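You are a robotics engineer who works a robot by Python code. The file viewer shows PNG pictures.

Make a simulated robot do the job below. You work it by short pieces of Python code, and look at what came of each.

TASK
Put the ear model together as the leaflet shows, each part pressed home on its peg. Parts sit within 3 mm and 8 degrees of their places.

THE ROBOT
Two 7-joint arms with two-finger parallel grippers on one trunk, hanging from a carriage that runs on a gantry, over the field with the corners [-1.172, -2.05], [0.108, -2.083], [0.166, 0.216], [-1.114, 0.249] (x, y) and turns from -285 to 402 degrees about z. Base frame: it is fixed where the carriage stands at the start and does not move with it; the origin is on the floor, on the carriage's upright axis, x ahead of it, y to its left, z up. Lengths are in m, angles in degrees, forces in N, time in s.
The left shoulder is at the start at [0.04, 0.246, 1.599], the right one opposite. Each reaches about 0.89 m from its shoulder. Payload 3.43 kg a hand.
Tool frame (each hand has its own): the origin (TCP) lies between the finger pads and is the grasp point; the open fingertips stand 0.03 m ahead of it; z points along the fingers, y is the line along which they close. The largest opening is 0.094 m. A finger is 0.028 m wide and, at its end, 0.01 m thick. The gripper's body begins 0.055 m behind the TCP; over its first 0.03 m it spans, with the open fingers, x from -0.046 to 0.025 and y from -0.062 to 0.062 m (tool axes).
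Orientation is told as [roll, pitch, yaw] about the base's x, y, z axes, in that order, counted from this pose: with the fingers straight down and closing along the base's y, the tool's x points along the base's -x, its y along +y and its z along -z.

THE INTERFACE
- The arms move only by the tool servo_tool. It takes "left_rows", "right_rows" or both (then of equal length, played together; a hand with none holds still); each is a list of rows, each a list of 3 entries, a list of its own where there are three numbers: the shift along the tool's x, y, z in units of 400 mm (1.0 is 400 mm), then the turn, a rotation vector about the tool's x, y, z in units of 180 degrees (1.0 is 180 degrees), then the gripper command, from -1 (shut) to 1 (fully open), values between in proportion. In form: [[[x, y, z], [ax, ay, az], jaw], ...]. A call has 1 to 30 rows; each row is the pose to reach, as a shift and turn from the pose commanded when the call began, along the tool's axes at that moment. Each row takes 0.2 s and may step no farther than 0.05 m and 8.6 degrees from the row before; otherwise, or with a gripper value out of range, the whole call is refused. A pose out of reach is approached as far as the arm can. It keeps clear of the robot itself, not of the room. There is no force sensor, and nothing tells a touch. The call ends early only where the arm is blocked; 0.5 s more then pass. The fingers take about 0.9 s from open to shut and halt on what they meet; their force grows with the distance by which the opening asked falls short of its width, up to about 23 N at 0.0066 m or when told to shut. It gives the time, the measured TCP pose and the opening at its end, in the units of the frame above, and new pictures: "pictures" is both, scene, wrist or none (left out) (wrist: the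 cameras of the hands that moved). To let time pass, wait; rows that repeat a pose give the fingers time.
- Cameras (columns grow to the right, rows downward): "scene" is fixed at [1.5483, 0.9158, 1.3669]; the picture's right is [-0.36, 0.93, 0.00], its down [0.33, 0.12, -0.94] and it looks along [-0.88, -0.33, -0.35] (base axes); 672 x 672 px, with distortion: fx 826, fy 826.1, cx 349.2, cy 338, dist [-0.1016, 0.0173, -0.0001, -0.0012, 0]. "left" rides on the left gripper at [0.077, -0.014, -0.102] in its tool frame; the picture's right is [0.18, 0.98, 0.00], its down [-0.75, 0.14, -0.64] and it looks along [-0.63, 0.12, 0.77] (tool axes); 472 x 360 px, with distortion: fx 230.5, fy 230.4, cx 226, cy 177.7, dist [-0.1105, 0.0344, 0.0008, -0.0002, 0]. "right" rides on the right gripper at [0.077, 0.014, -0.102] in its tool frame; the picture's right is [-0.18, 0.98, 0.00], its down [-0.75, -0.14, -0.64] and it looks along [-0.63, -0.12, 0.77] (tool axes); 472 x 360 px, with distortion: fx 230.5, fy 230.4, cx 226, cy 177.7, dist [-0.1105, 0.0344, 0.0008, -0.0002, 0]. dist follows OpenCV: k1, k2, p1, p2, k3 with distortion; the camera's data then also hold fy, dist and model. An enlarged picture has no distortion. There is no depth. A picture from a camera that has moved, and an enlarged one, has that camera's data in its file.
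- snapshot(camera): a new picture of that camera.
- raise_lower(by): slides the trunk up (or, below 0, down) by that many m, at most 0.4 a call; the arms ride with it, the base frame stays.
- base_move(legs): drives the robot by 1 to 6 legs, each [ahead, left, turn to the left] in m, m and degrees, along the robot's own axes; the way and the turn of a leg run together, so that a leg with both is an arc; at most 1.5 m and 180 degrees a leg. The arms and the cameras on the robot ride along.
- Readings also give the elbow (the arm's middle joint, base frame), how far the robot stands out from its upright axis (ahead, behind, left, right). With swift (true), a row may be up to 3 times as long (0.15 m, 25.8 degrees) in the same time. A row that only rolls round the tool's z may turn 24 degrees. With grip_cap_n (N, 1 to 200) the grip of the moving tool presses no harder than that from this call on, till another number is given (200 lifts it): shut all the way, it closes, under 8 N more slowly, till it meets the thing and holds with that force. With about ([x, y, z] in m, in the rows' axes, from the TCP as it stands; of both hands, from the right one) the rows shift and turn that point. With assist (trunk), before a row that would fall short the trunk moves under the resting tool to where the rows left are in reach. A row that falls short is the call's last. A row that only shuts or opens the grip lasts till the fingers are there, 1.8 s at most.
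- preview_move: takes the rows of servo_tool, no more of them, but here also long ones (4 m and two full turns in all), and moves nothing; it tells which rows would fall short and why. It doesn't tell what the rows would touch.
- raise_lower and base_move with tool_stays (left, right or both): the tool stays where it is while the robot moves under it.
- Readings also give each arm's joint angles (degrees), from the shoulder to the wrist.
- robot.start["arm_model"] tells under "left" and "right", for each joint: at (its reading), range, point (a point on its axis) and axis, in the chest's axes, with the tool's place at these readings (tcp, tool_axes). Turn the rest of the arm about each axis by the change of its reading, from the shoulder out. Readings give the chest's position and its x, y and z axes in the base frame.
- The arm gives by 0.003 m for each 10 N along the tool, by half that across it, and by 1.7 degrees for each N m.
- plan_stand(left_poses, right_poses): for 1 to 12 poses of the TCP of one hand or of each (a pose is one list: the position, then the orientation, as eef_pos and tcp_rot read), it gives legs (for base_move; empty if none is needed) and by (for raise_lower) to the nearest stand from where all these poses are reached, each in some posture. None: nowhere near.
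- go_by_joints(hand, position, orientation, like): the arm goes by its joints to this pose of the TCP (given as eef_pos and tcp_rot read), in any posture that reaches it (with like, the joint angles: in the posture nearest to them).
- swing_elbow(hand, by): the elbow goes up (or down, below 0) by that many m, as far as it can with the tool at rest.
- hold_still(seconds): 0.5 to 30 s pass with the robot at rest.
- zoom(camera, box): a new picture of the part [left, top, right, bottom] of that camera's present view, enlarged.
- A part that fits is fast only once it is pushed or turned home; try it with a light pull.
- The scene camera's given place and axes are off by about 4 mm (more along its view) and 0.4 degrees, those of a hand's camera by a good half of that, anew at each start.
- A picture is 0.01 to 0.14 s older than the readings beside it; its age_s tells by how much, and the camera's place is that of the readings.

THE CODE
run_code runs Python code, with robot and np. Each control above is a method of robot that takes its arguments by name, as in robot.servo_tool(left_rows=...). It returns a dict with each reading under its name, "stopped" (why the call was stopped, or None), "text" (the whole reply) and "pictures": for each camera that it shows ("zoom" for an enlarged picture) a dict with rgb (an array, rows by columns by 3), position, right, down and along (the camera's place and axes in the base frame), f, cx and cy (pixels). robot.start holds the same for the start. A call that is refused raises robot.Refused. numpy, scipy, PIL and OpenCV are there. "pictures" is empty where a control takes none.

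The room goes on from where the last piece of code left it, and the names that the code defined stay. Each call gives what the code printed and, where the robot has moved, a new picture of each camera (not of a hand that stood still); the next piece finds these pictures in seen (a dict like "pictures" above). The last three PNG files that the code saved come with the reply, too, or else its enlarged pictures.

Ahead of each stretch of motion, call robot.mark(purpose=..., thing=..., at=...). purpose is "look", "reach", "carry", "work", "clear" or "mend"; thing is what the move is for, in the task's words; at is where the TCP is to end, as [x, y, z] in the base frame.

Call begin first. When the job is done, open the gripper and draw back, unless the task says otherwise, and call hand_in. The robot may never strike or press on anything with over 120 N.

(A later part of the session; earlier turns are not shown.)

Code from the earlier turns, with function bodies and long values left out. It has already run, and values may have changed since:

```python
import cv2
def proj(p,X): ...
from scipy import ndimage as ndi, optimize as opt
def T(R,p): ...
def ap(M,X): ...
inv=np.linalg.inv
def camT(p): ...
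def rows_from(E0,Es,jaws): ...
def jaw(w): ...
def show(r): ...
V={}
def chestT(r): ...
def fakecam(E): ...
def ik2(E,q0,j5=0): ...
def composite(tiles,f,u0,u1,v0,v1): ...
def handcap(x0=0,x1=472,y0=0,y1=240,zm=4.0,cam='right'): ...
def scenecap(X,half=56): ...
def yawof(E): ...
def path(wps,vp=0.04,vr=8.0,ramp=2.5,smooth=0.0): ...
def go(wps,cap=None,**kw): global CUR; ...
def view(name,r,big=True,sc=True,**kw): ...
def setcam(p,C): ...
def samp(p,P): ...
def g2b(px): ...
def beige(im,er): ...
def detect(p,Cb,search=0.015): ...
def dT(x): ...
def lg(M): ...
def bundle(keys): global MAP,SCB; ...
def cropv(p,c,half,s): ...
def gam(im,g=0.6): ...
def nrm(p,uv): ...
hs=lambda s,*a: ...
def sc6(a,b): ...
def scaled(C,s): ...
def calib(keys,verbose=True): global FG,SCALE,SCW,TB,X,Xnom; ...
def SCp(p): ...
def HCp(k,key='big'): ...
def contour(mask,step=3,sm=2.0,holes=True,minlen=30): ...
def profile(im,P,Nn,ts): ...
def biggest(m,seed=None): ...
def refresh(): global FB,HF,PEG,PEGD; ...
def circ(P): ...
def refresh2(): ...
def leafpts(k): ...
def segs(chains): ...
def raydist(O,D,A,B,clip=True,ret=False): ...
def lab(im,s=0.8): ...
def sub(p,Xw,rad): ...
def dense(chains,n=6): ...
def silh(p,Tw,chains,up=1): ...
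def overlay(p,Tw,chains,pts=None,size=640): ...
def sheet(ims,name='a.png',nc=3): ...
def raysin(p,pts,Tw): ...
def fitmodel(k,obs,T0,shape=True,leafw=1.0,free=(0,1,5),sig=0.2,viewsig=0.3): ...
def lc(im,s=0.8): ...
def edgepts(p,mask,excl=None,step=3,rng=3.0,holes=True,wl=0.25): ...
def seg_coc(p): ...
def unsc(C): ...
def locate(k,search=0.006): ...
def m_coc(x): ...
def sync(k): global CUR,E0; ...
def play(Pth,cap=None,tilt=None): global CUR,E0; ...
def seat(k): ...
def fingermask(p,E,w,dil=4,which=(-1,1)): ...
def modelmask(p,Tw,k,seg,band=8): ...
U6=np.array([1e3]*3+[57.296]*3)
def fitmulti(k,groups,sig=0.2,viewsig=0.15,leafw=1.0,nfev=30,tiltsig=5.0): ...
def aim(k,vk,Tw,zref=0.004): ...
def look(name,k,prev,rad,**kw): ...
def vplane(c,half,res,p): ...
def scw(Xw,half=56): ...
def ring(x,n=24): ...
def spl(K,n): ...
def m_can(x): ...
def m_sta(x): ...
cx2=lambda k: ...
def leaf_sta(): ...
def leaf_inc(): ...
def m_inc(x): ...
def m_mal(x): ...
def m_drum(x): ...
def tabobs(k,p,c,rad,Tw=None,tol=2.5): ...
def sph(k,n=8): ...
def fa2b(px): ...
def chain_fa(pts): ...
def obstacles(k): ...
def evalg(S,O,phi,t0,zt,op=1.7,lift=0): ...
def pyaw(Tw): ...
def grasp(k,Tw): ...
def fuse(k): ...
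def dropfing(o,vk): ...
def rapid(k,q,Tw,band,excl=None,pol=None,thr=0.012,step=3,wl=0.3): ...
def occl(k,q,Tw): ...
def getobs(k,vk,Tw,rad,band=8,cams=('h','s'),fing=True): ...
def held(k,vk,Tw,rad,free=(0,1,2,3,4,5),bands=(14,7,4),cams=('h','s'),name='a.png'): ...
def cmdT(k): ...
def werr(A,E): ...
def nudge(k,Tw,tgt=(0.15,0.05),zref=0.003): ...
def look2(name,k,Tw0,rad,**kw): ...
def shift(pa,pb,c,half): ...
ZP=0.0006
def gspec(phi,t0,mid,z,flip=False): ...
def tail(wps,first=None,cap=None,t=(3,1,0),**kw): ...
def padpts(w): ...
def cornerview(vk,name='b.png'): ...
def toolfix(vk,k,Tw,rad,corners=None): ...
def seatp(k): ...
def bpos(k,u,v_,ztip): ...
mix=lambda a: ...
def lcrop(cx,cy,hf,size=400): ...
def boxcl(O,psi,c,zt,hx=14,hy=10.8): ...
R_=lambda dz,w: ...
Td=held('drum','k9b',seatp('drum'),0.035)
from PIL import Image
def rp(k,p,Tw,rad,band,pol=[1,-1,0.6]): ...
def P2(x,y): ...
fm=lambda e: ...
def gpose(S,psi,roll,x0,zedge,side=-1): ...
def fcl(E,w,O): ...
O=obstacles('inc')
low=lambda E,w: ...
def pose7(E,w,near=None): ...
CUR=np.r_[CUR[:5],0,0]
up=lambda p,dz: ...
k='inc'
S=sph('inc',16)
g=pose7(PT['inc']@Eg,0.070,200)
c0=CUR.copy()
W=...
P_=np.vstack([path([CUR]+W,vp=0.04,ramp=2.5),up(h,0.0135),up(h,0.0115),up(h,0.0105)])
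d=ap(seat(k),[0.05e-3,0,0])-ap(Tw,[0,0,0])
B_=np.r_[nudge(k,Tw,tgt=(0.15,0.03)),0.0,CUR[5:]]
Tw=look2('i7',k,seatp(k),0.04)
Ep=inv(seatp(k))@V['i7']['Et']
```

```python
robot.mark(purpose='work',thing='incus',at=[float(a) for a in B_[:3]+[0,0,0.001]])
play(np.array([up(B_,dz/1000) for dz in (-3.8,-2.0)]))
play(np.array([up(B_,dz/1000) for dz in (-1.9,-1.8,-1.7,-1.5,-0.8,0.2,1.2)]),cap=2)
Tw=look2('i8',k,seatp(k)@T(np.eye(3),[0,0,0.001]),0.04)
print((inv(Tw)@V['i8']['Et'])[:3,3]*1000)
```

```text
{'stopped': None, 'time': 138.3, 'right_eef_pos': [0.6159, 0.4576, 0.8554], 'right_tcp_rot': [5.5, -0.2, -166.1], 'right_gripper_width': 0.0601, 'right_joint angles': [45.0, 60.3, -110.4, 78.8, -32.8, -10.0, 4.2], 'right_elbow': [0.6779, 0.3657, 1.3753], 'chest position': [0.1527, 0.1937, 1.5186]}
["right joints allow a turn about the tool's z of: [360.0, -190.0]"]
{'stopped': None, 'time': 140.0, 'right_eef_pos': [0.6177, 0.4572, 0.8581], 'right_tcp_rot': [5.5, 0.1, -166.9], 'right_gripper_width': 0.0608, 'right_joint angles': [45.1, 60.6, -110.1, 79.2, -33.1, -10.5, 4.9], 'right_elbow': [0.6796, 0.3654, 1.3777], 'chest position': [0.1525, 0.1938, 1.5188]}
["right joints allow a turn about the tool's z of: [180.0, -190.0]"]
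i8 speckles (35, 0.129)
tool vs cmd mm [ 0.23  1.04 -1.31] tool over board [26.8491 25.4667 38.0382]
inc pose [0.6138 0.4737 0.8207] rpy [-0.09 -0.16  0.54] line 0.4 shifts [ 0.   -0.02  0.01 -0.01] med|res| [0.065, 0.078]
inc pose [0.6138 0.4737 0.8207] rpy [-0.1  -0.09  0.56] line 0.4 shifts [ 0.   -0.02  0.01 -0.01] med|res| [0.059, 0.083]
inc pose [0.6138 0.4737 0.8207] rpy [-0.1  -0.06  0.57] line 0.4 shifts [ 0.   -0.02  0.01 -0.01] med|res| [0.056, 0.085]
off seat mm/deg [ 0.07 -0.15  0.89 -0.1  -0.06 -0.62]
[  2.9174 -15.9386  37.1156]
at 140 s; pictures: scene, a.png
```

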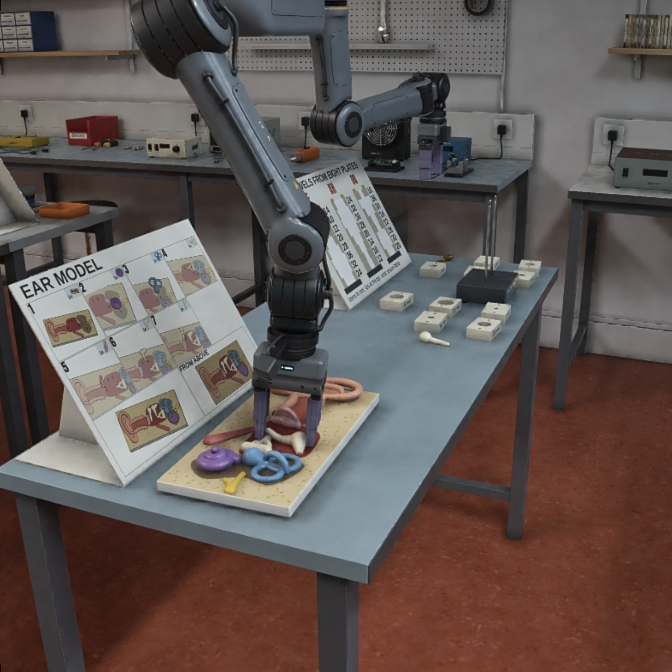

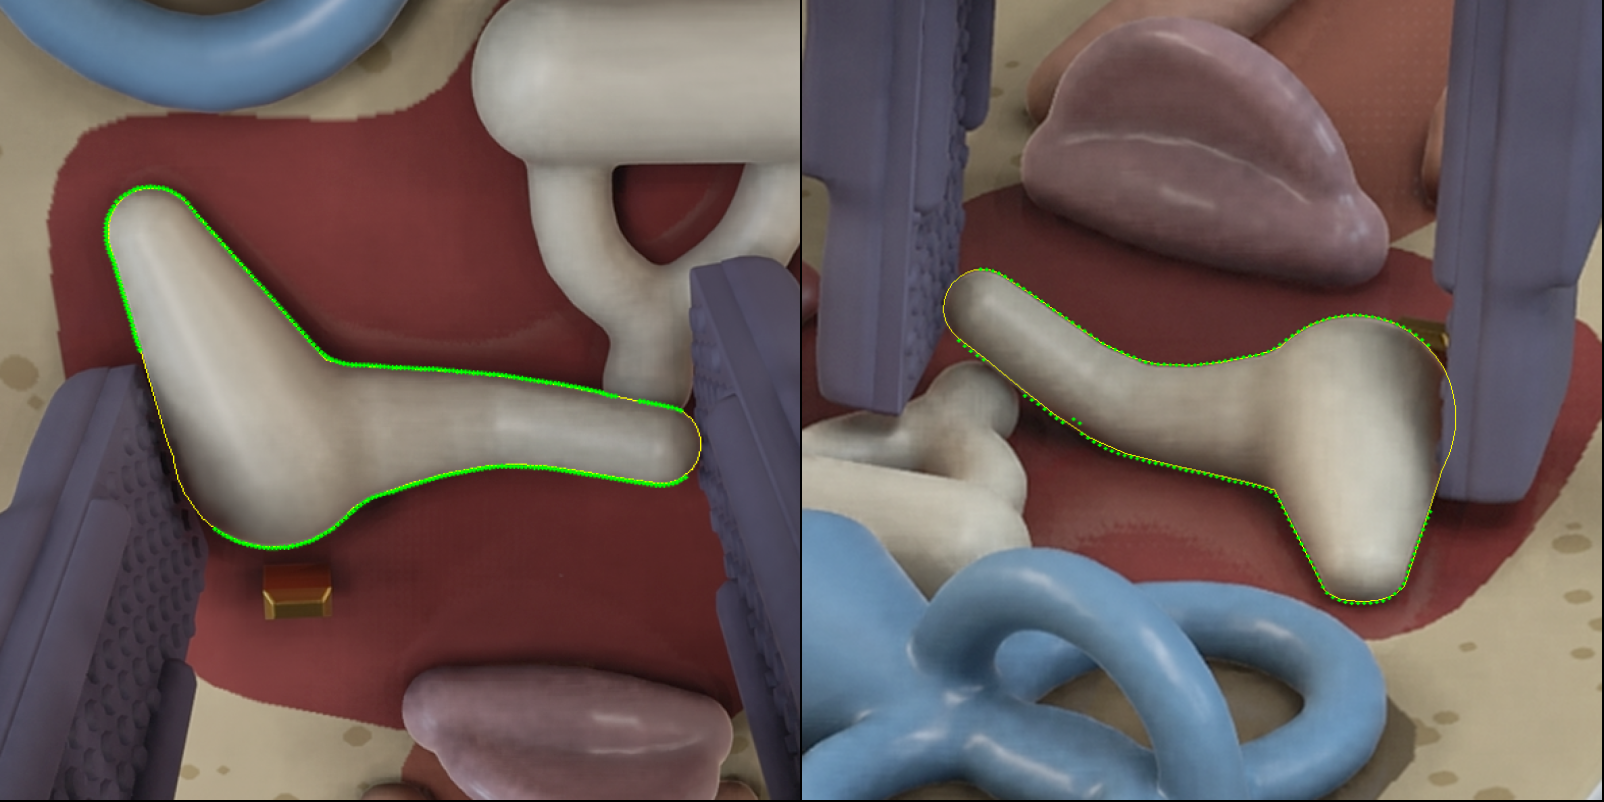

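```python
play(np.array([up(B_,dz/1000) for dz in (2.2,3.2)]))
Tw=look2('i9',k,seatp(k)@T(np.eye(3),[0,0,0.001]),0.04)
print((inv(Tw)@V['i9']['Et'])[:3,3]*1000)
```

```text
{'stopped': None, 'time': 141.1, 'right_eef_pos': [0.6173, 0.458, 0.8607], 'right_tcp_rot': [5.5, 0.1, -166.8], 'right_gripper_width': 0.0611, 'right_joint angles': [45.3, 61.0, -110.0, 79.9, -33.3, -10.7, 5.0], 'right_elbow': [0.6776, 0.3674, 1.3789], 'chest position': [0.1526, 0.1938, 1.5189]}
["right joints allow a turn about the tool's z of: [180.0, -190.0]"]
i9 speckles (35, 0.089)
tool vs cmd mm [ 0.17  1.15 -0.5 ] tool over board [26.7433 25.6266 40.838 ]
inc pose [0.6139 0.4736 0.8207] rpy [-0.1  -0.08  0.59] line 0.4 shifts [ 0.   -0.02  0.01 -0.01] med|res| [0.055, 0.077]
inc pose [0.6139 0.4736 0.8207] rpy [-0.09 -0.06  0.59] line 0.4 shifts [ 0.01 -0.02  0.01 -0.01] med|res| [0.054, 0.074]
inc pose [0.6139 0.4736 0.8207] rpy [-0.09 -0.06  0.59] line 0.4 shifts [ 0.01 -0.02  0.01 -0.01] med|res| [0.054, 0.073]
off seat mm/deg [ 0.05 -0.14  0.87 -0.09 -0.06 -0.6 ]
[  2.8214 -15.7934  39.9418]
at 141 s; pictures: scene, a.png
```

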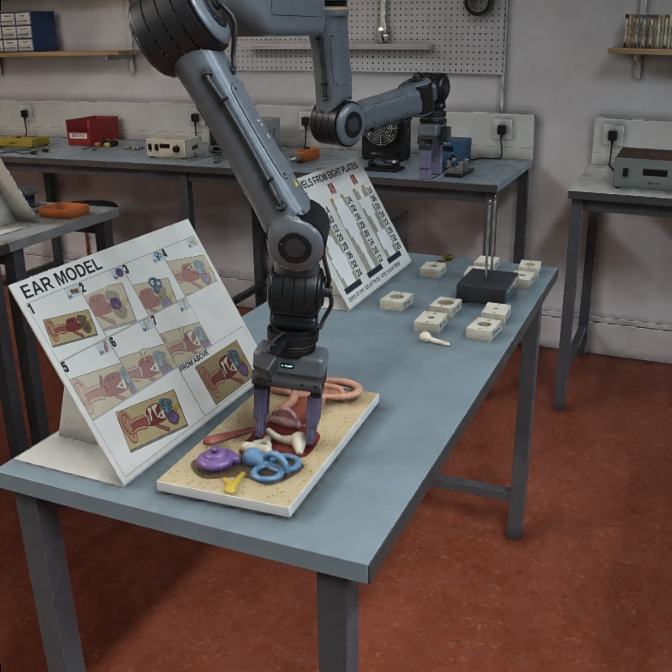

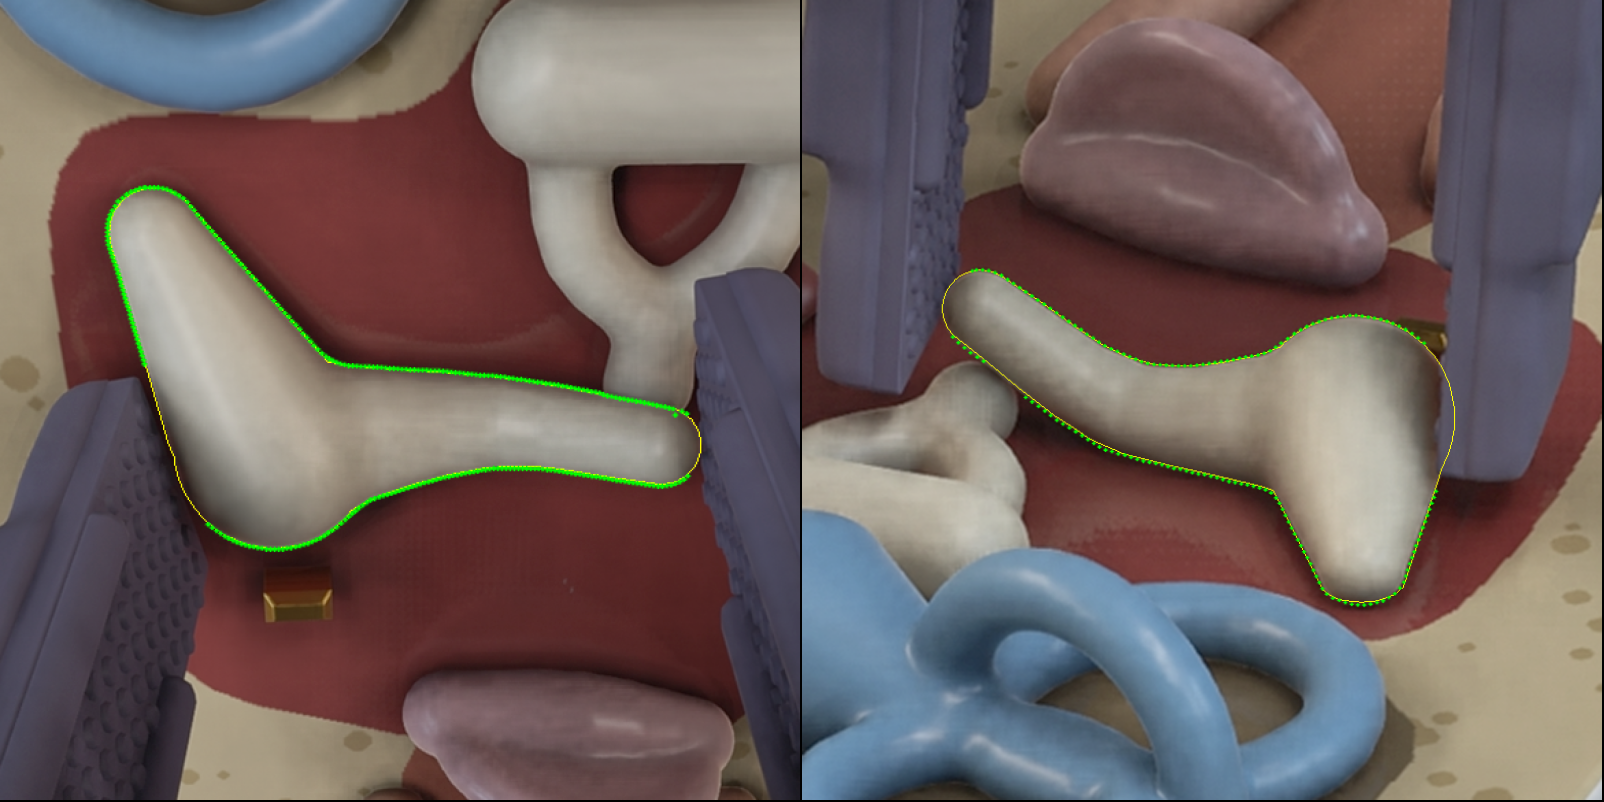

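```python
for n in ('i6','i7','i8','i9'):
    Ep=inv(V[n]['part'])@V[n]['Et']; print(n,V[n]['w'],fcl(Ep,V[n]['w']*1000,S))
Sd=sph('drum',16); Od=np.vstack([obstacles('drum'),sph('inc')+np.r_[PEG['inc']-PEG['drum'],0,0]])
for x0 in (0,2,4,6,8):
    Ed,wd=gpose(Sd,168.3,0,-x0,1.6); print(x0,Ed[:3,3]*1000,round(wd,1),fcl(Ed,wd,Sd),fcl(Ed,wd+8,Od))
Ed,wd=gpose(Sd,168.3,0,4,1.6); print(Ed[:3,3]*1000,fcl(Ed,wd+8,Od))
ims=[]
for n in ('i7','i8','i9'):
    p=HCp(n); row=[]
    for X_ in ([0.0045,-0.049,0.015],[0,0.0115,0.006]):
        q=sub(p,ap(V[n]['part'],X_),0.007); row.append(cv2.resize(gam(q['rgb'],0.6),(400,400),interpolation=cv2.INTER_CUBIC))
    q=sub(SCp(V[n]['sc']),ap(V[n]['part'],[0.0045,-0.049,0.015]),0.007); row.append(cv2.resize(gam(q['rgb'],0.6),(400,400),interpolation=cv2.INTER_CUBIC))
    ims.append(np.hstack(row))
Image.fromarray(np.vstack(ims)).save('b.png')
```

```text
i6 0.0602 [(np.float64(-0.7), [1.2, -19.0, 28.7]), (np.float64(-0.7), [-3.8, 26.4, 24.6])]
i7 0.0598 [(np.float64(-0.8), [1.0, -18.9, 27.1]), (np.float64(-0.9), [-4.7, 26.4, 22.9])]
i8 0.0608 [(np.float64(-0.4), [0.4, -19.1, 28.9]), (np.float64(-0.3), [-4.8, 26.3, 24.6])]
i9 0.0611 [(np.float64(-0.2), [0.5, -19.1, 31.7]), (np.float64(-0.1), [-4.7, 26.3, 27.4])]
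0 [ 0.   0.  31.6] 51.9 [(np.float64(-0.0), [-0.0, -19.7, 28.1]), (np.float64(-0.0), [0.0, 19.7, 28.1])] [(np.float64(1.6), [16.6, -40.7, 28.6]), (np.float64(-3.0), [-17.0, 32.8, 28.3])]
2 [-1.9584  0.4056 31.6   ] 51.9 [(np.float64(-0.0), [2.0, -19.7, 28.1]), (np.float64(-0.0), [2.0, 19.7, 28.1])] [(np.float64(3.6), [18.6, -40.7, 28.6]), (np.float64(-5.0), [-15.0, 32.8, 28.3])]
4 [-3.9169  0.8111 31.6   ] 51.9 [(np.float64(-0.0), [4.0, -19.7, 28.1]), (np.float64(-0.0), [4.0, 19.7, 28.1])] [(np.float64(3.8), [-20.6, -22.8, 28.3]), (np.float64(-6.0), [-13.0, 32.8, 28.3])]
6 [-5.8753  1.2167 31.6   ] 51.9 [(np.float64(-0.0), [6.0, -19.7, 28.1]), (np.float64(-0.0), [6.0, 19.7, 28.1])] [(np.float64(2.6), [-18.6, -22.8, 28.3]), (np.float64(-6.1), [-13.1, 32.8, 28.3])]
8 [-7.8338  1.6223 31.6   ] 51.9 [(np.float64(-0.0), [8.0, -19.7, 28.1]), (np.float64(-0.0), [8.0, 19.7, 28.1])] [(np.float64(1.7), [-16.6, -22.8, 28.3]), (np.float64(-6.1), [-13.2, 32.8, 28.2])]
[ 3.9169 -0.8111 31.6   ] [(np.float64(-1.0), [12.6, -40.7, 28.6]), (np.float64(1.0), [-21.0, 32.8, 28.3])]
at 141 s; pictures: b.png
```

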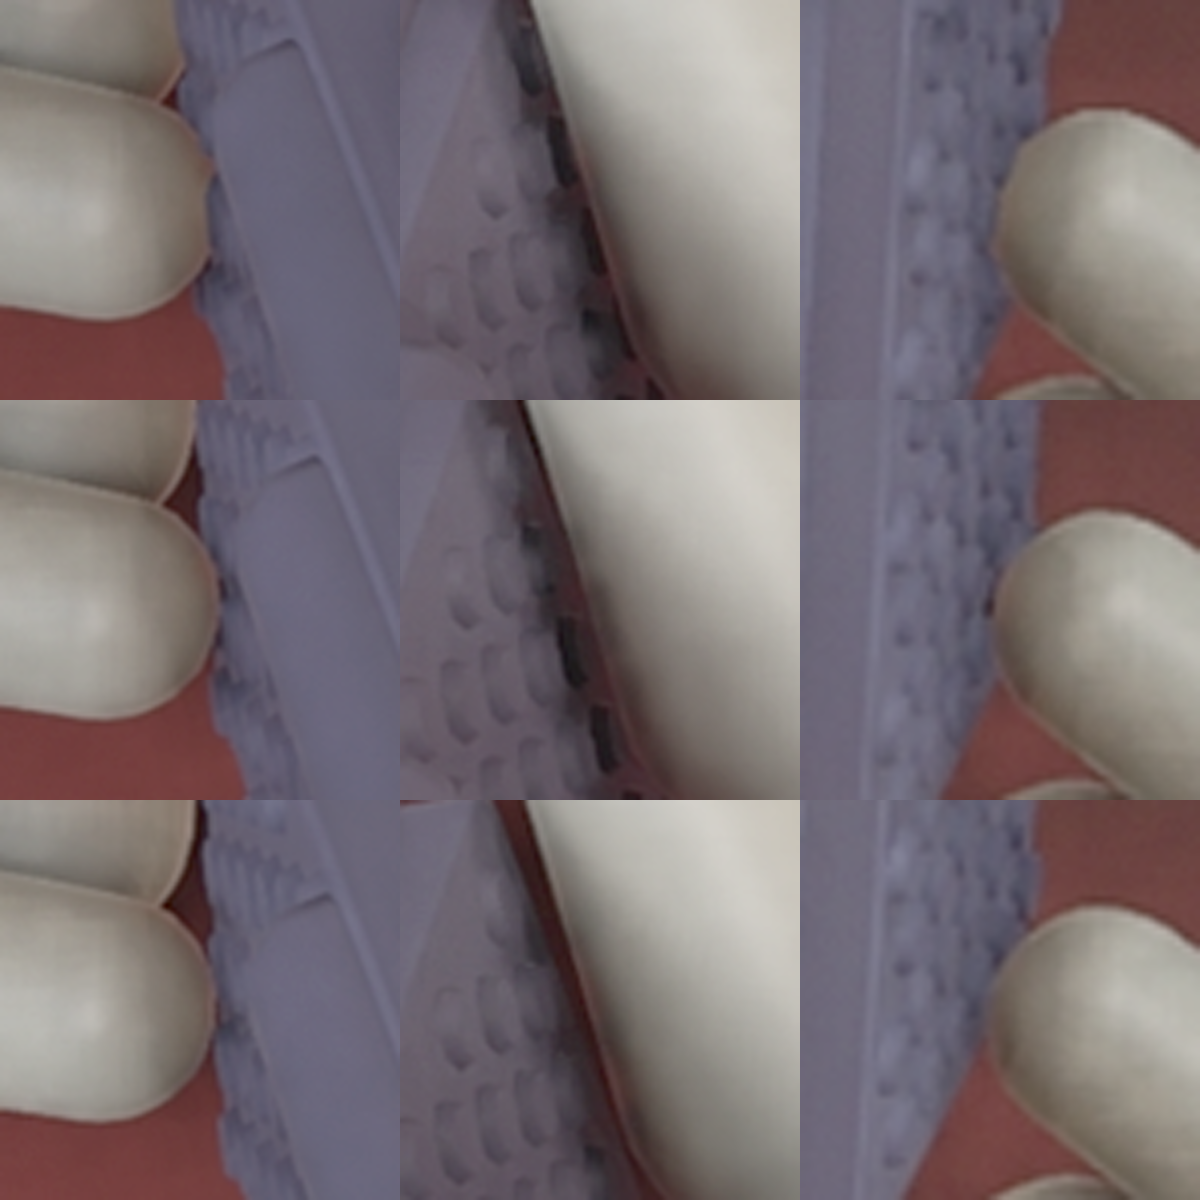

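```python
Ed,wd=gpose(Sd,258.3,0,0,2.4); print(Ed[:3,3]*1000,round(wd,1),fcl(Ed,wd,Sd),fcl(Ed,wd+10,Od))
assert min(a[0] for a in fcl(Ed,wd+10,Od))>2.5
sync('i9'); c0=CUR.copy()
g=pose7(Td@Ed,0.028,260); g[5:]=0; g[2]=ap(seatp('drum'),Ed[:3,3])[2]; print(g)
robot.mark(purpose='clear',thing='incus',at=[float(a) for a in c0[:3]+[0,0,0.028]])
o_=c0.copy(); o_[4]=0.070
play(np.array([o_]),cap=200)
robot.mark(purpose='reach',thing='eardrum',at=[float(a) for a in g[:3]])
W=[up(o_,0.016),np.r_[c0[0]-0.003,c0[1]-0.001,c0[2]+0.029,c0[3]+4,0.068,c0[5]-0.7,0],np.r_[(c0[:2]+g[:2])/2,c0[2]+0.034,(c0[3]+g[3])/2,0.046,2.5,0],
   np.r_[g[0]+0.002,g[1]+0.001,g[2]+0.036,g[3]-3,0.029,0.1,0],up(g,0.022),up(g,0.007)]
P_=np.vstack([path([CUR]+W,vp=0.02,vr=7.8,ramp=2.0),up(g,0.0035),up(g,0.0015),up(g,0.0006)])
print(np.c_[ap(inv(TB),P_[:,:3])*1000,P_[:,3],P_[:,4]*1000,P_[:,5]].round(1))
play(P_)
Td1=look2('f1','drum',Td,0.035)
Ep=inv(Td)@V['f1']['Et']; print(fcl(Ep,V['f1']['w']*1000,Sd),low(Ep,28).round(1))
```

```text
[ 0.   0.  32.4] 17.7 [(np.float64(0.0), [0.0, 0.0, 28.5]), (np.float64(0.0), [0.0, 0.0, 28.5])] [(np.float64(2.4), [22.3, -26.4, 29.1]), (np.float64(19.2), [-32.5, 41.5, 29.2])]
Traceback (most recent call last):
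  File "code105", line 2, in <module>
    assert min(a[0] for a in fcl(Ed,wd+10,Od))>2.5
           ^^^^^^^^^^^^^^^^^^^^^^^^^^^^^^^^^^^^^^^
AssertionError
at 141 s; pictures: none, as the robot has not moved
```

```python
Ed,wd=gpose(Sd,258.3,0,-3,2.4); print(Ed[:3,3]*1000,round(wd,1),fcl(Ed,wd,Sd),fcl(Ed,wd+10,Od))
assert min(a[0] for a in fcl(Ed,wd+10,Od))>3.5
sync('i9'); c0=CUR.copy()
g=pose7(Td@Ed,0.028,260); g[5:]=0; g[2]=ap(seatp('drum'),Ed[:3,3])[2]; print(g)
robot.mark(purpose='clear',thing='incus',at=[float(a) for a in c0[:3]+[0,0,0.028]])
o_=c0.copy(); o_[4]=0.070
play(np.array([o_]),cap=200)
robot.mark(purpose='reach',thing='eardrum',at=[float(a) for a in g[:3]])
W=[up(o_,0.016),np.r_[c0[0]-0.003,c0[1]-0.001,c0[2]+0.029,c0[3]+4,0.068,c0[5]-0.7,0],np.r_[(c0[:2]+g[:2])/2,c0[2]+0.034,(c0[3]+g[3])/2,0.046,2.5,0],
   np.r_[g[0]+0.002,g[1]+0.001,g[2]+0.036,g[3]-3,0.029,0.1,0],up(g,0.022),up(g,0.007)]
P_=np.vstack([path([CUR]+W,vp=0.02,vr=7.8,ramp=2.0),up(g,0.0035),up(g,0.0015),up(g,0.0006)])
print(np.c_[ap(inv(TB),P_[:,:3])*1000,P_[:,3],P_[:,4]*1000,P_[:,5]].round(1))
play(P_)
Td1=look2('f1','drum',Td,0.035)
Ep=inv(Td)@V['f1']['Et']; print(fcl(Ep,V['f1']['w']*1000,Sd),low(Ep,28).round(1))
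```

```text
[-0.6084 -2.9377 32.4   ] 17.7 [(np.float64(0.0), [3.0, 0.0, 28.5]), (np.float64(0.0), [3.0, 0.0, 28.5])] [(np.float64(5.3), [24.8, -28.2, 29.0]), (np.float64(17.1), [-29.5, 41.5, 29.2])]
[  0.5623   0.428    0.8528 259.9902   0.028    0.       0.    ]
{'stopped': None, 'time': 141.9, 'right_eef_pos': [0.6161, 0.4579, 0.8603], 'right_tcp_rot': [5.0, 0.1, -166.8], 'right_gripper_width': 0.07, 'right_joint angles': [45.2, 61.2, -110.0, 80.1, -32.7, -10.8, 4.8], 'right_elbow': [0.6814, 0.3662, 1.376], 'chest position': [0.1526, 0.1938, 1.5189]}
["right joints allow a turn about the tool's z of: [180.0, -190.0]"]
[[ 26.7  25.6  45.7 193.1  70.    5.1]
 [ 26.5  25.6  60.3 193.5  69.8   5. ]
 [ 21.2  23.7  71.2 200.3  66.    4.1]
 [ 15.   20.4  73.2 207.9  60.3   3.6]
 [  8.5  16.6  74.3 215.5  54.2   3.1]
 [  2.1  12.9  74.8 223.1  48.4   2.7]
 [ -4.3   9.4  74.8 230.7  43.4   2.2]
 [-10.9   5.9  74.2 238.2  38.8   1.5]
 [-17.4   2.4  73.1 245.8  34.4   0.9]
 [-23.7  -0.9  70.9 253.4  30.5   0.3]
 [-28.2  -3.1  59.5 259.6  28.1   0. ]
 [-28.4  -3.2  44.9 260.   28.    0. ]
 [-28.4  -3.2  40.  260.   28.    0. ]
 [-28.4  -3.2  36.5 260.   28.    0. ]
 [-28.4  -3.2  34.5 260.   28.    0. ]
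 [-28.4  -3.2  33.6 260.   28.    0. ]]
{'stopped': None, 'time': 145.4, 'right_eef_pos': [0.5615, 0.428, 0.8531], 'right_tcp_rot': [0.0, -0.2, -99.9], 'right_gripper_width': 0.0282, 'right_joint angles': [47.1, 59.8, -120.5, 88.8, -20.6, -18.8, -56.8], 'right_elbow': [0.6748, 0.3708, 1.3765], 'chest position': [0.153, 0.1946, 1.5215]}
["right joints allow a turn about the tool's z of: [250.0, -120.0]"]
f1 speckles (44, 0.108)
tool vs cmd mm [-0.4  -0.04 -0.61] tool over board [-28.8005  -3.0468  32.9789]
drum pose [0.5632 0.4307 0.8207] rpy [-0.4   0.36  1.34] line 0.4 shifts [0. 0. 0. 0.] med|res| [0.077, 0.056]
drum pose [0.5632 0.4307 0.8208] rpy [-0.41  0.34  1.35] line 0.4 shifts [0. 0. 0. 0.] med|res| [0.074, 0.066]
drum pose [0.5632 0.4307 0.8207] rpy [-0.42  0.34  1.34] line 0.4 shifts [0. 0. 0. 0.] med|res| [0.074, 0.056]
off seat mm/deg [-0.07  0.16  0.89 -0.42  0.34  0.17]
[(np.float64(5.7), [3.1, 0.4, 28.7]), (np.float64(4.8), [3.1, 0.4, 28.7])] [2.6 2.6 2.6 2.5 2.6 2.6 2.6 2.6]
at 145 s; pictures: scene, right, a.png
```

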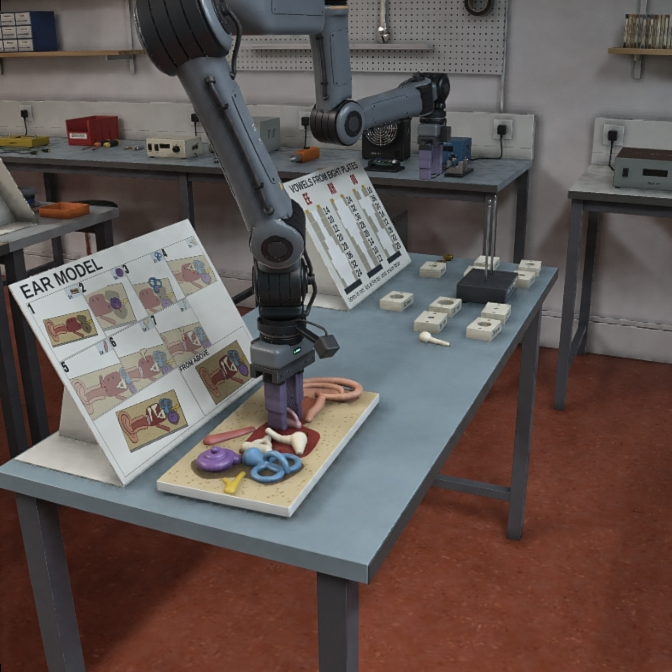

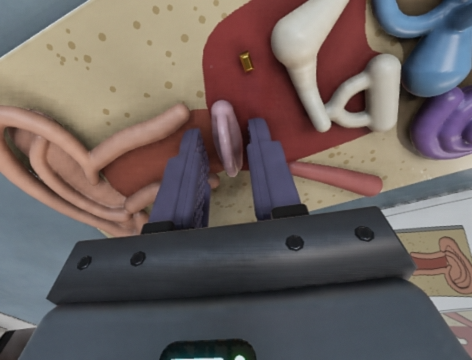

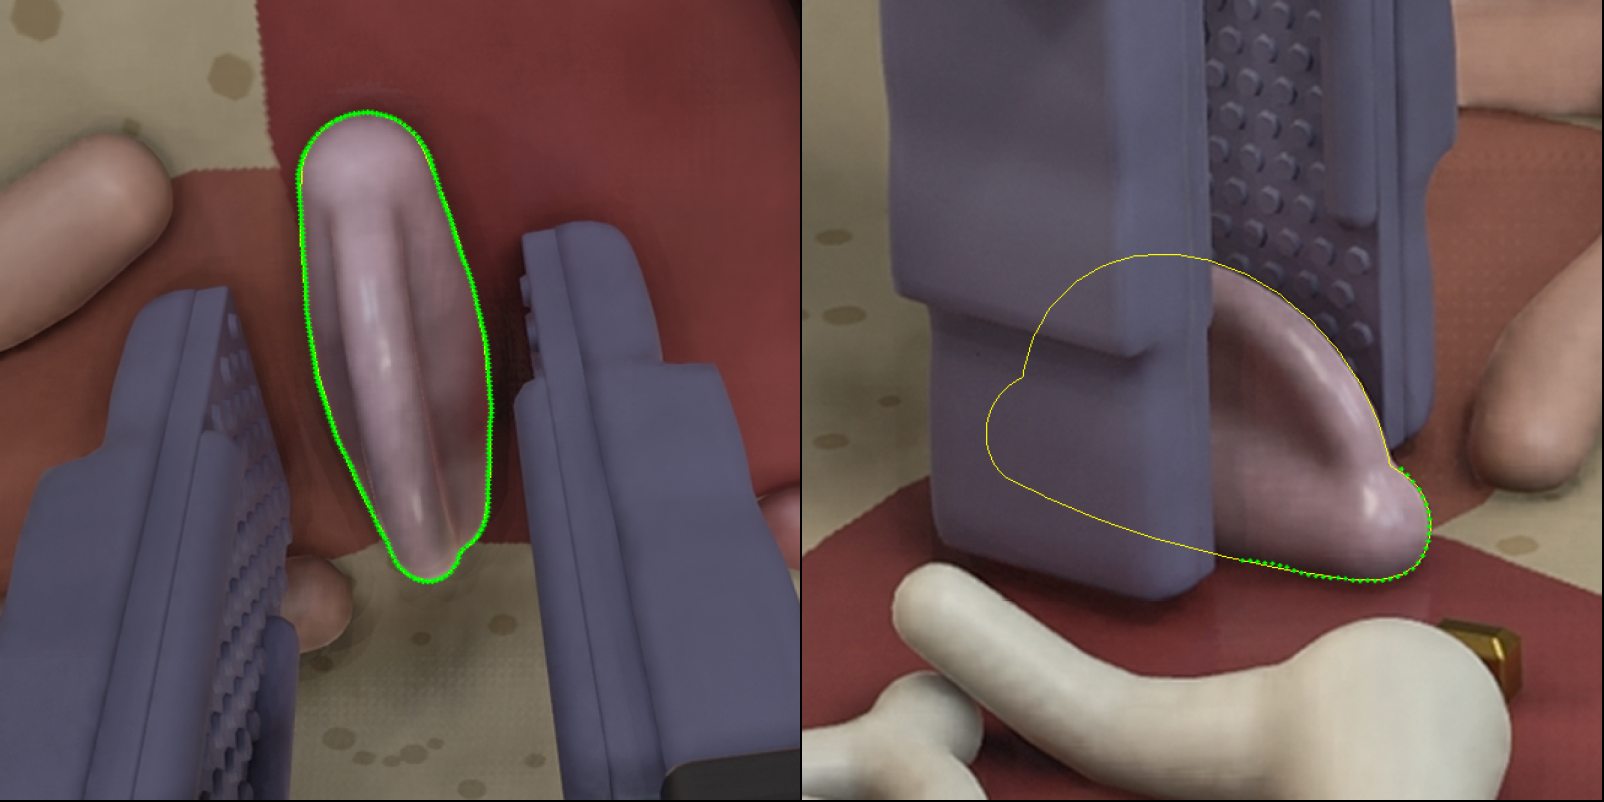

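```python
Ep=inv(Td1)@V['f1']['Et']; cl=fcl(Ep,V['f1']['w']*1000,Sd); print(cl)
a=CUR.copy(); a[:3]+=V['f1']['Et'][:3,1]*(cl[0][0]-cl[1][0])/2/1000; a[2]-=0.0005; a[4]=0.0; print((a-CUR)[:3]*1000)
robot.mark(purpose='work',thing='eardrum',at=[float(x) for x in a[:3]+[0,0,0.003]])
play(np.array([a,a]),cap=1)
Td2=look2('f2','drum',Td1,0.035)
Ep=inv(Td2)@V['f2']['Et']; print(fcl(Ep,V['f2']['w']*1000,Sd))
play(np.array([up(a,dz/1000) for dz in (0.8,1.8,2.8)]))
Td3=look2('f3','drum',Td2@T(np.eye(3),[0,0,0.0008]),0.035)
Ep=inv(Td3)@V['f3']['Et']; print(fcl(Ep,V['f3']['w']*1000,Sd))
```

```text
[(np.float64(6.1), [3.0, 0.9, 28.2]), (np.float64(4.4), [3.0, 0.9, 28.2])]
[ 0.8372 -0.1468 -0.5013]
{'stopped': None, 'time': 148.1, 'right_eef_pos': [0.5619, 0.4287, 0.8513], 'right_tcp_rot': [0.0, -0.1, -100.0], 'right_gripper_width': 0.0168, 'right_joint angles': [46.9, 59.7, -120.5, 88.6, -20.5, -18.7, -56.9], 'right_elbow': [0.6748, 0.3708, 1.3765], 'chest position': [0.153, 0.1946, 1.5215]}
["right joints allow a turn about the tool's z of: [250.0, -120.0]"]
f2 speckles (41, 0.084)
tool vs cmd mm [-0.3   0.04 -1.12] tool over board [-27.7421  -3.2211  31.9663]
drum pose [0.5634 0.4305 0.821 ] rpy [-0.89  0.04  1.58] line 0.4 shifts [0. 0. 0. 0.] med|res| [0.053, 0.067]
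drum pose [0.5634 0.4305 0.821 ] rpy [-0.93 -0.09  1.63] line 0.4 shifts [0. 0. 0. 0.] med|res| [0.055, 0.088]
drum pose [0.5634 0.4305 0.821 ] rpy [-0.99 -0.1   1.65] line 0.4 shifts [0. 0. 0. 0.] med|res| [0.055, 0.086]
off seat mm/deg [ 0.28 -0.11  1.16 -0.99 -0.1   0.48]
[(np.float64(-0.3), [2.8, 0.1, 26.9]), (np.float64(-0.6), [2.8, 0.1, 26.9])]
{'stopped': None, 'time': 148.9, 'right_eef_pos': [0.563, 0.4279, 0.8535], 'right_tcp_rot': [0.0, -0.2, -100.0], 'right_gripper_width': 0.0175, 'right_joint angles': [47.1, 60.1, -120.5, 89.1, -20.7, -18.8, -56.9], 'right_elbow': [0.6788, 0.3685, 1.3799], 'chest position': [0.1531, 0.1946, 1.5215]}
["right joints allow a turn about the tool's z of: [250.0, -120.0]"]
f3 speckles (42, 0.089)
tool vs cmd mm [-0.37 -0.15 -1.73] tool over board [-27.7721  -3.4724  34.1247]
drum pose [0.5634 0.4306 0.8211] rpy [-1.18 -0.16  1.73] line 0.4 shifts [-0. -0. -0.  0.] med|res| [0.075, 0.081]
drum pose [0.5634 0.4306 0.821 ] rpy [-1.13 -0.19  1.73] line 0.4 shifts [-0. -0. -0.  0.] med|res| [0.081, 0.078]
drum pose [0.5634 0.4306 0.821 ] rpy [-0.94 -0.14  1.65] line 0.4 shifts [-0. -0. -0. -0.] med|res| [0.074, 0.083]
off seat mm/deg [ 0.28 -0.08  1.12 -0.94 -0.14  0.48]
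[(np.float64(0.0), [3.1, 0.1, 29.1]), (np.float64(-0.2), [3.1, 0.1, 29.1])]
at 149 s; pictures: scene, right, a.png
```

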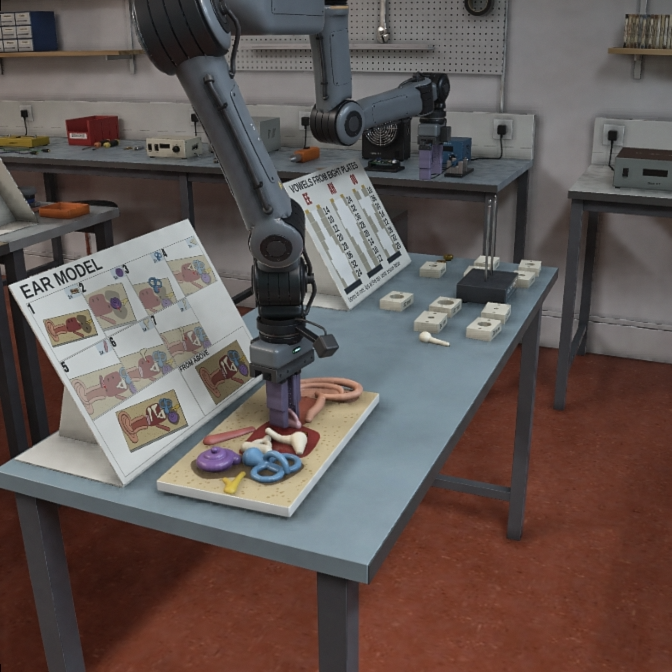

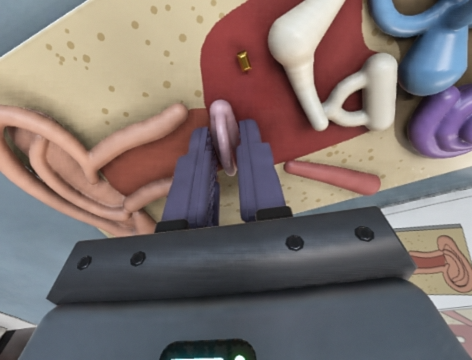

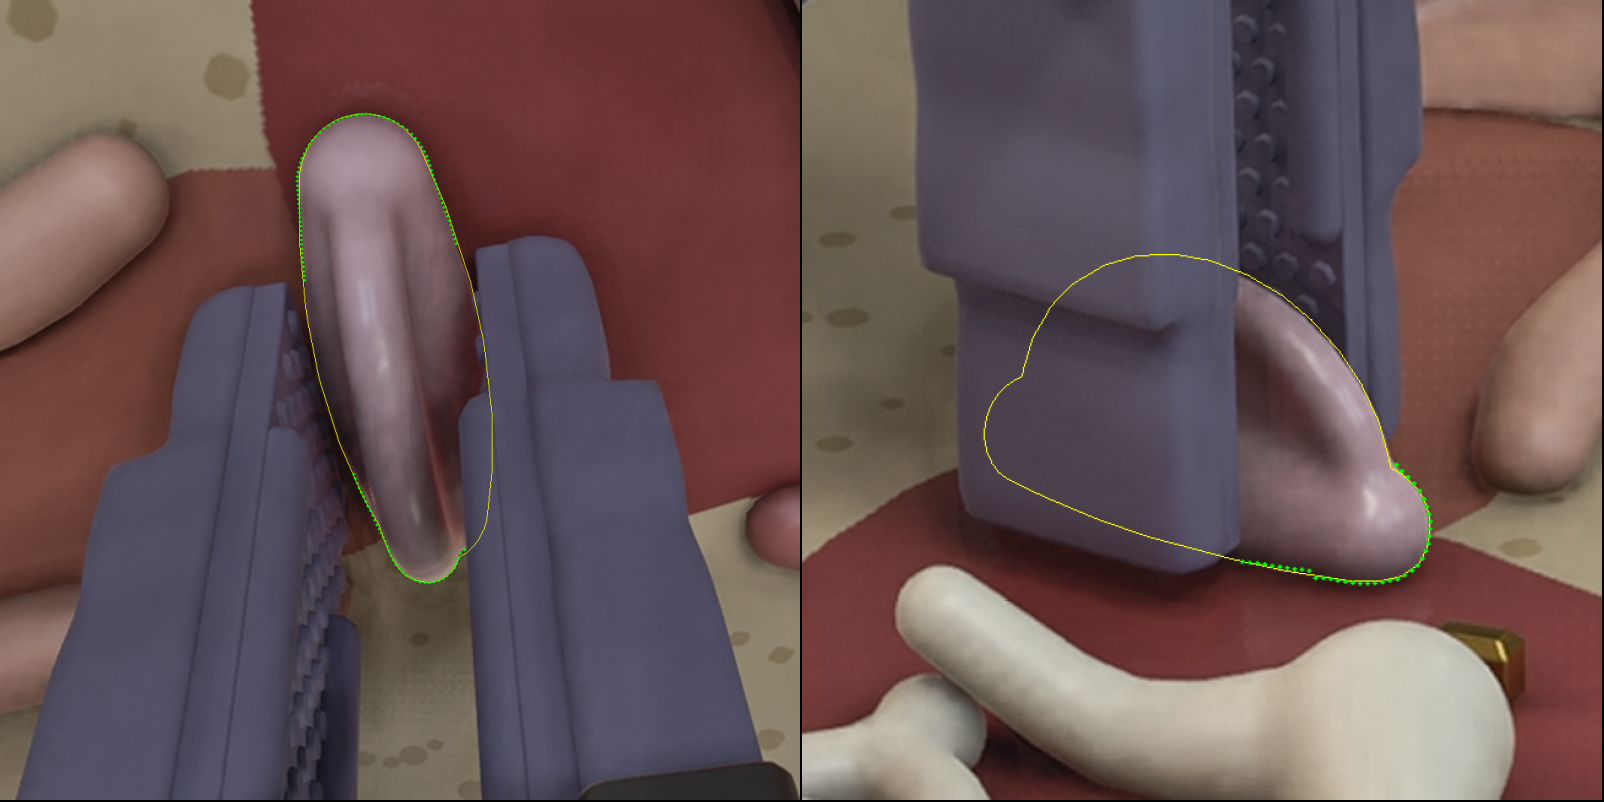

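```python
def patch(p,Xw,half=0.012,n=240):
    d=Xw-p['position']; d/=np.linalg.norm(d); r=np.cross(d,[0,0,1.]); r/=np.linalg.norm(r); dn=np.cross(d,r)
    s=np.linspace(-half,half,n); P=Xw+s[None,:,None]*r+s[:,None,None]*dn; uv=proj(p,P.reshape(-1,3)).reshape(n,n,2).astype(np.float32)
    return cv2.remap(p['rgb'],uv[...,0],uv[...,1],cv2.INTER_CUBIC)
def shift(a,b,m):
    A=lc(a,1.5)*[1,1,0.3]; B=lc(b,1.5)*[1,1,0.3]
    f=lambda s:((ndi.shift(B,[-s[1],-s[0],0],order=1,mode='nearest')-A)[m]).ravel()
    return opt.least_squares(f,[0.1,0.1],loss='soft_l1',f_scale=0.01,diff_step=None,x_scale=1).x
Xw=ap(Td,[0.0038,0.0185,0.008]); names=['k9b','f1','f2','f3']
ps=[patch(SCp(V[n]['sc']),Xw) for n in names]
m=np.zeros((240,240),bool); m[110:215,110:200]=True
for n,p in zip(names[1:],ps[1:]): print(n,'shift mm (right, down)',(shift(ps[0],p,m)*0.1).round(2))
Image.fromarray(np.hstack([cv2.resize(gam(p,0.7),(400,400)) for p in ps])).save('b.png')
```

```text
f1 shift mm (right, down) [-0.08 -0.11]
f2 shift mm (right, down) [-0.37 -0.21]
f3 shift mm (right, down) [-0.27 -0.15]
at 149 s; pictures: b.png
```

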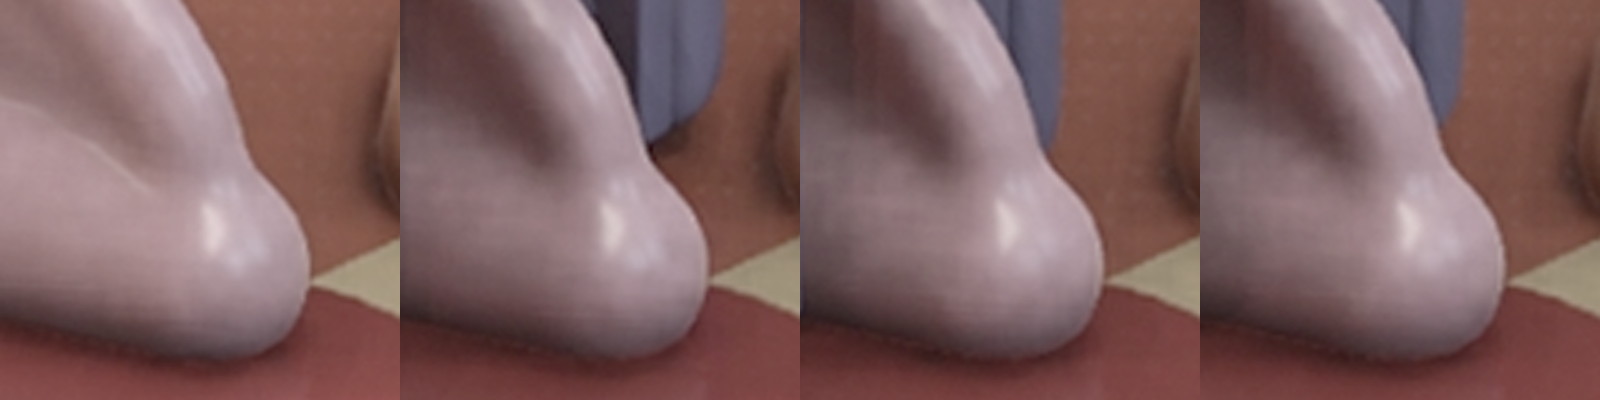

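```python
for n in ('k9b','f1','f2','f3'):
    for fr in ((0,1,5),(0,1,2,5)):
        Tq=fitmodel('drum',V[n]['obs'],seatp('drum'),shape=False,free=fr,viewsig=0.04); print('   ',n,fr,(lg(inv(seat('drum'))@Tq)*U6).round(2))
# background check and the incus's place
m2=np.zeros((240,240),bool); m2[20:130,222:238]=True; m2[165:200,205:238]=True
for n,p in zip(names[1:],ps[1:]): print(n,'background',(shift(ps[0],p,m2)*0.1).round(2))
Ti=held('inc','f1',seatp('inc'),0.04); V['f1']['part']=Td1
```

```text
drum pose [0.5629 0.4309 0.8205] rpy [0.   0.   1.64] line 0.4 shifts [-0.    0.01 -0.01 -0.13] med|res| [0.05, 0.096]
    k9b (0, 1, 5) [-0.15  0.22  0.6   0.    0.    0.47]
drum pose [0.5627 0.4309 0.8202] rpy [0.   0.   1.62] line 0.4 shifts [-0.   -0.    0.   -0.01] med|res| [0.042, 0.076]
    k9b (0, 1, 2, 5) [-0.32  0.25  0.35  0.    0.    0.45]
drum pose [0.5631 0.4306 0.8205] rpy [0.   0.   1.43] line 0.4 shifts [-0. -0. -0.  0.] med|res| [0.082, 0.065]
    f1 (0, 1, 5) [ 0.07 -0.04  0.6   0.    0.    0.26]
drum pose [0.5632 0.4307 0.8206] rpy [0.   0.   1.37] line 0.4 shifts [ 0. -0.  0. -0.] med|res| [0.084, 0.085]
    f1 (0, 1, 2, 5) [0.1  0.01 0.71 0.   0.   0.21]
drum pose [0.5632 0.4304 0.8205] rpy [0.   0.   1.43] line 0.4 shifts [-0.   -0.   -0.    0.01] med|res| [0.098, 0.062]
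    f2 (0, 1, 5) [ 0.15 -0.23  0.6   0.    0.    0.26]
drum pose [0.5633 0.4306 0.8208] rpy [0.   0.   1.39] line 0.4 shifts [ 0. -0.  0. -0.] med|res| [0.08, 0.134]
    f2 (0, 1, 2, 5) [ 0.25 -0.11  0.9   0.    0.    0.22]
drum pose [0.5632 0.4305 0.8205] rpy [0.   0.   1.43] line 0.4 shifts [-0.01 -0.   -0.01  0.01] med|res| [0.102, 0.095]
    f3 (0, 1, 5) [ 0.11 -0.15  0.6   0.    0.    0.26]
drum pose [0.5633 0.4307 0.8208] rpy [0.   0.   1.39] line 0.4 shifts [-0. -0. -0. -0.] med|res| [0.097, 0.146]
    f3 (0, 1, 2, 5) [ 0.21 -0.01  0.93  0.    0.    0.22]
f1 background [ 0.06 -0.02]
f2 background [-0.11 -0.09]
f3 background [ 0.03 -0.  ]
inc pose [0.6137 0.4737 0.8207] rpy [ 0.17 -0.13  0.35] line 0.4 shifts [ 0. -0.  0. -0.] med|res| [0.066, 0.097]
inc pose [0.6137 0.4737 0.8207] rpy [ 0.17 -0.13  0.35] line 0.4 shifts [ 0. -0.  0. -0.] med|res| [0.066, 0.098]
inc pose [0.6137 0.4737 0.8207] rpy [ 0.17 -0.13  0.35] line 0.4 shifts [ 0. -0.  0. -0.] med|res| [0.066, 0.098]
off seat mm/deg [ 0.   -0.12  0.87  0.17 -0.14 -0.82]
at 149 s; pictures: a.png
```

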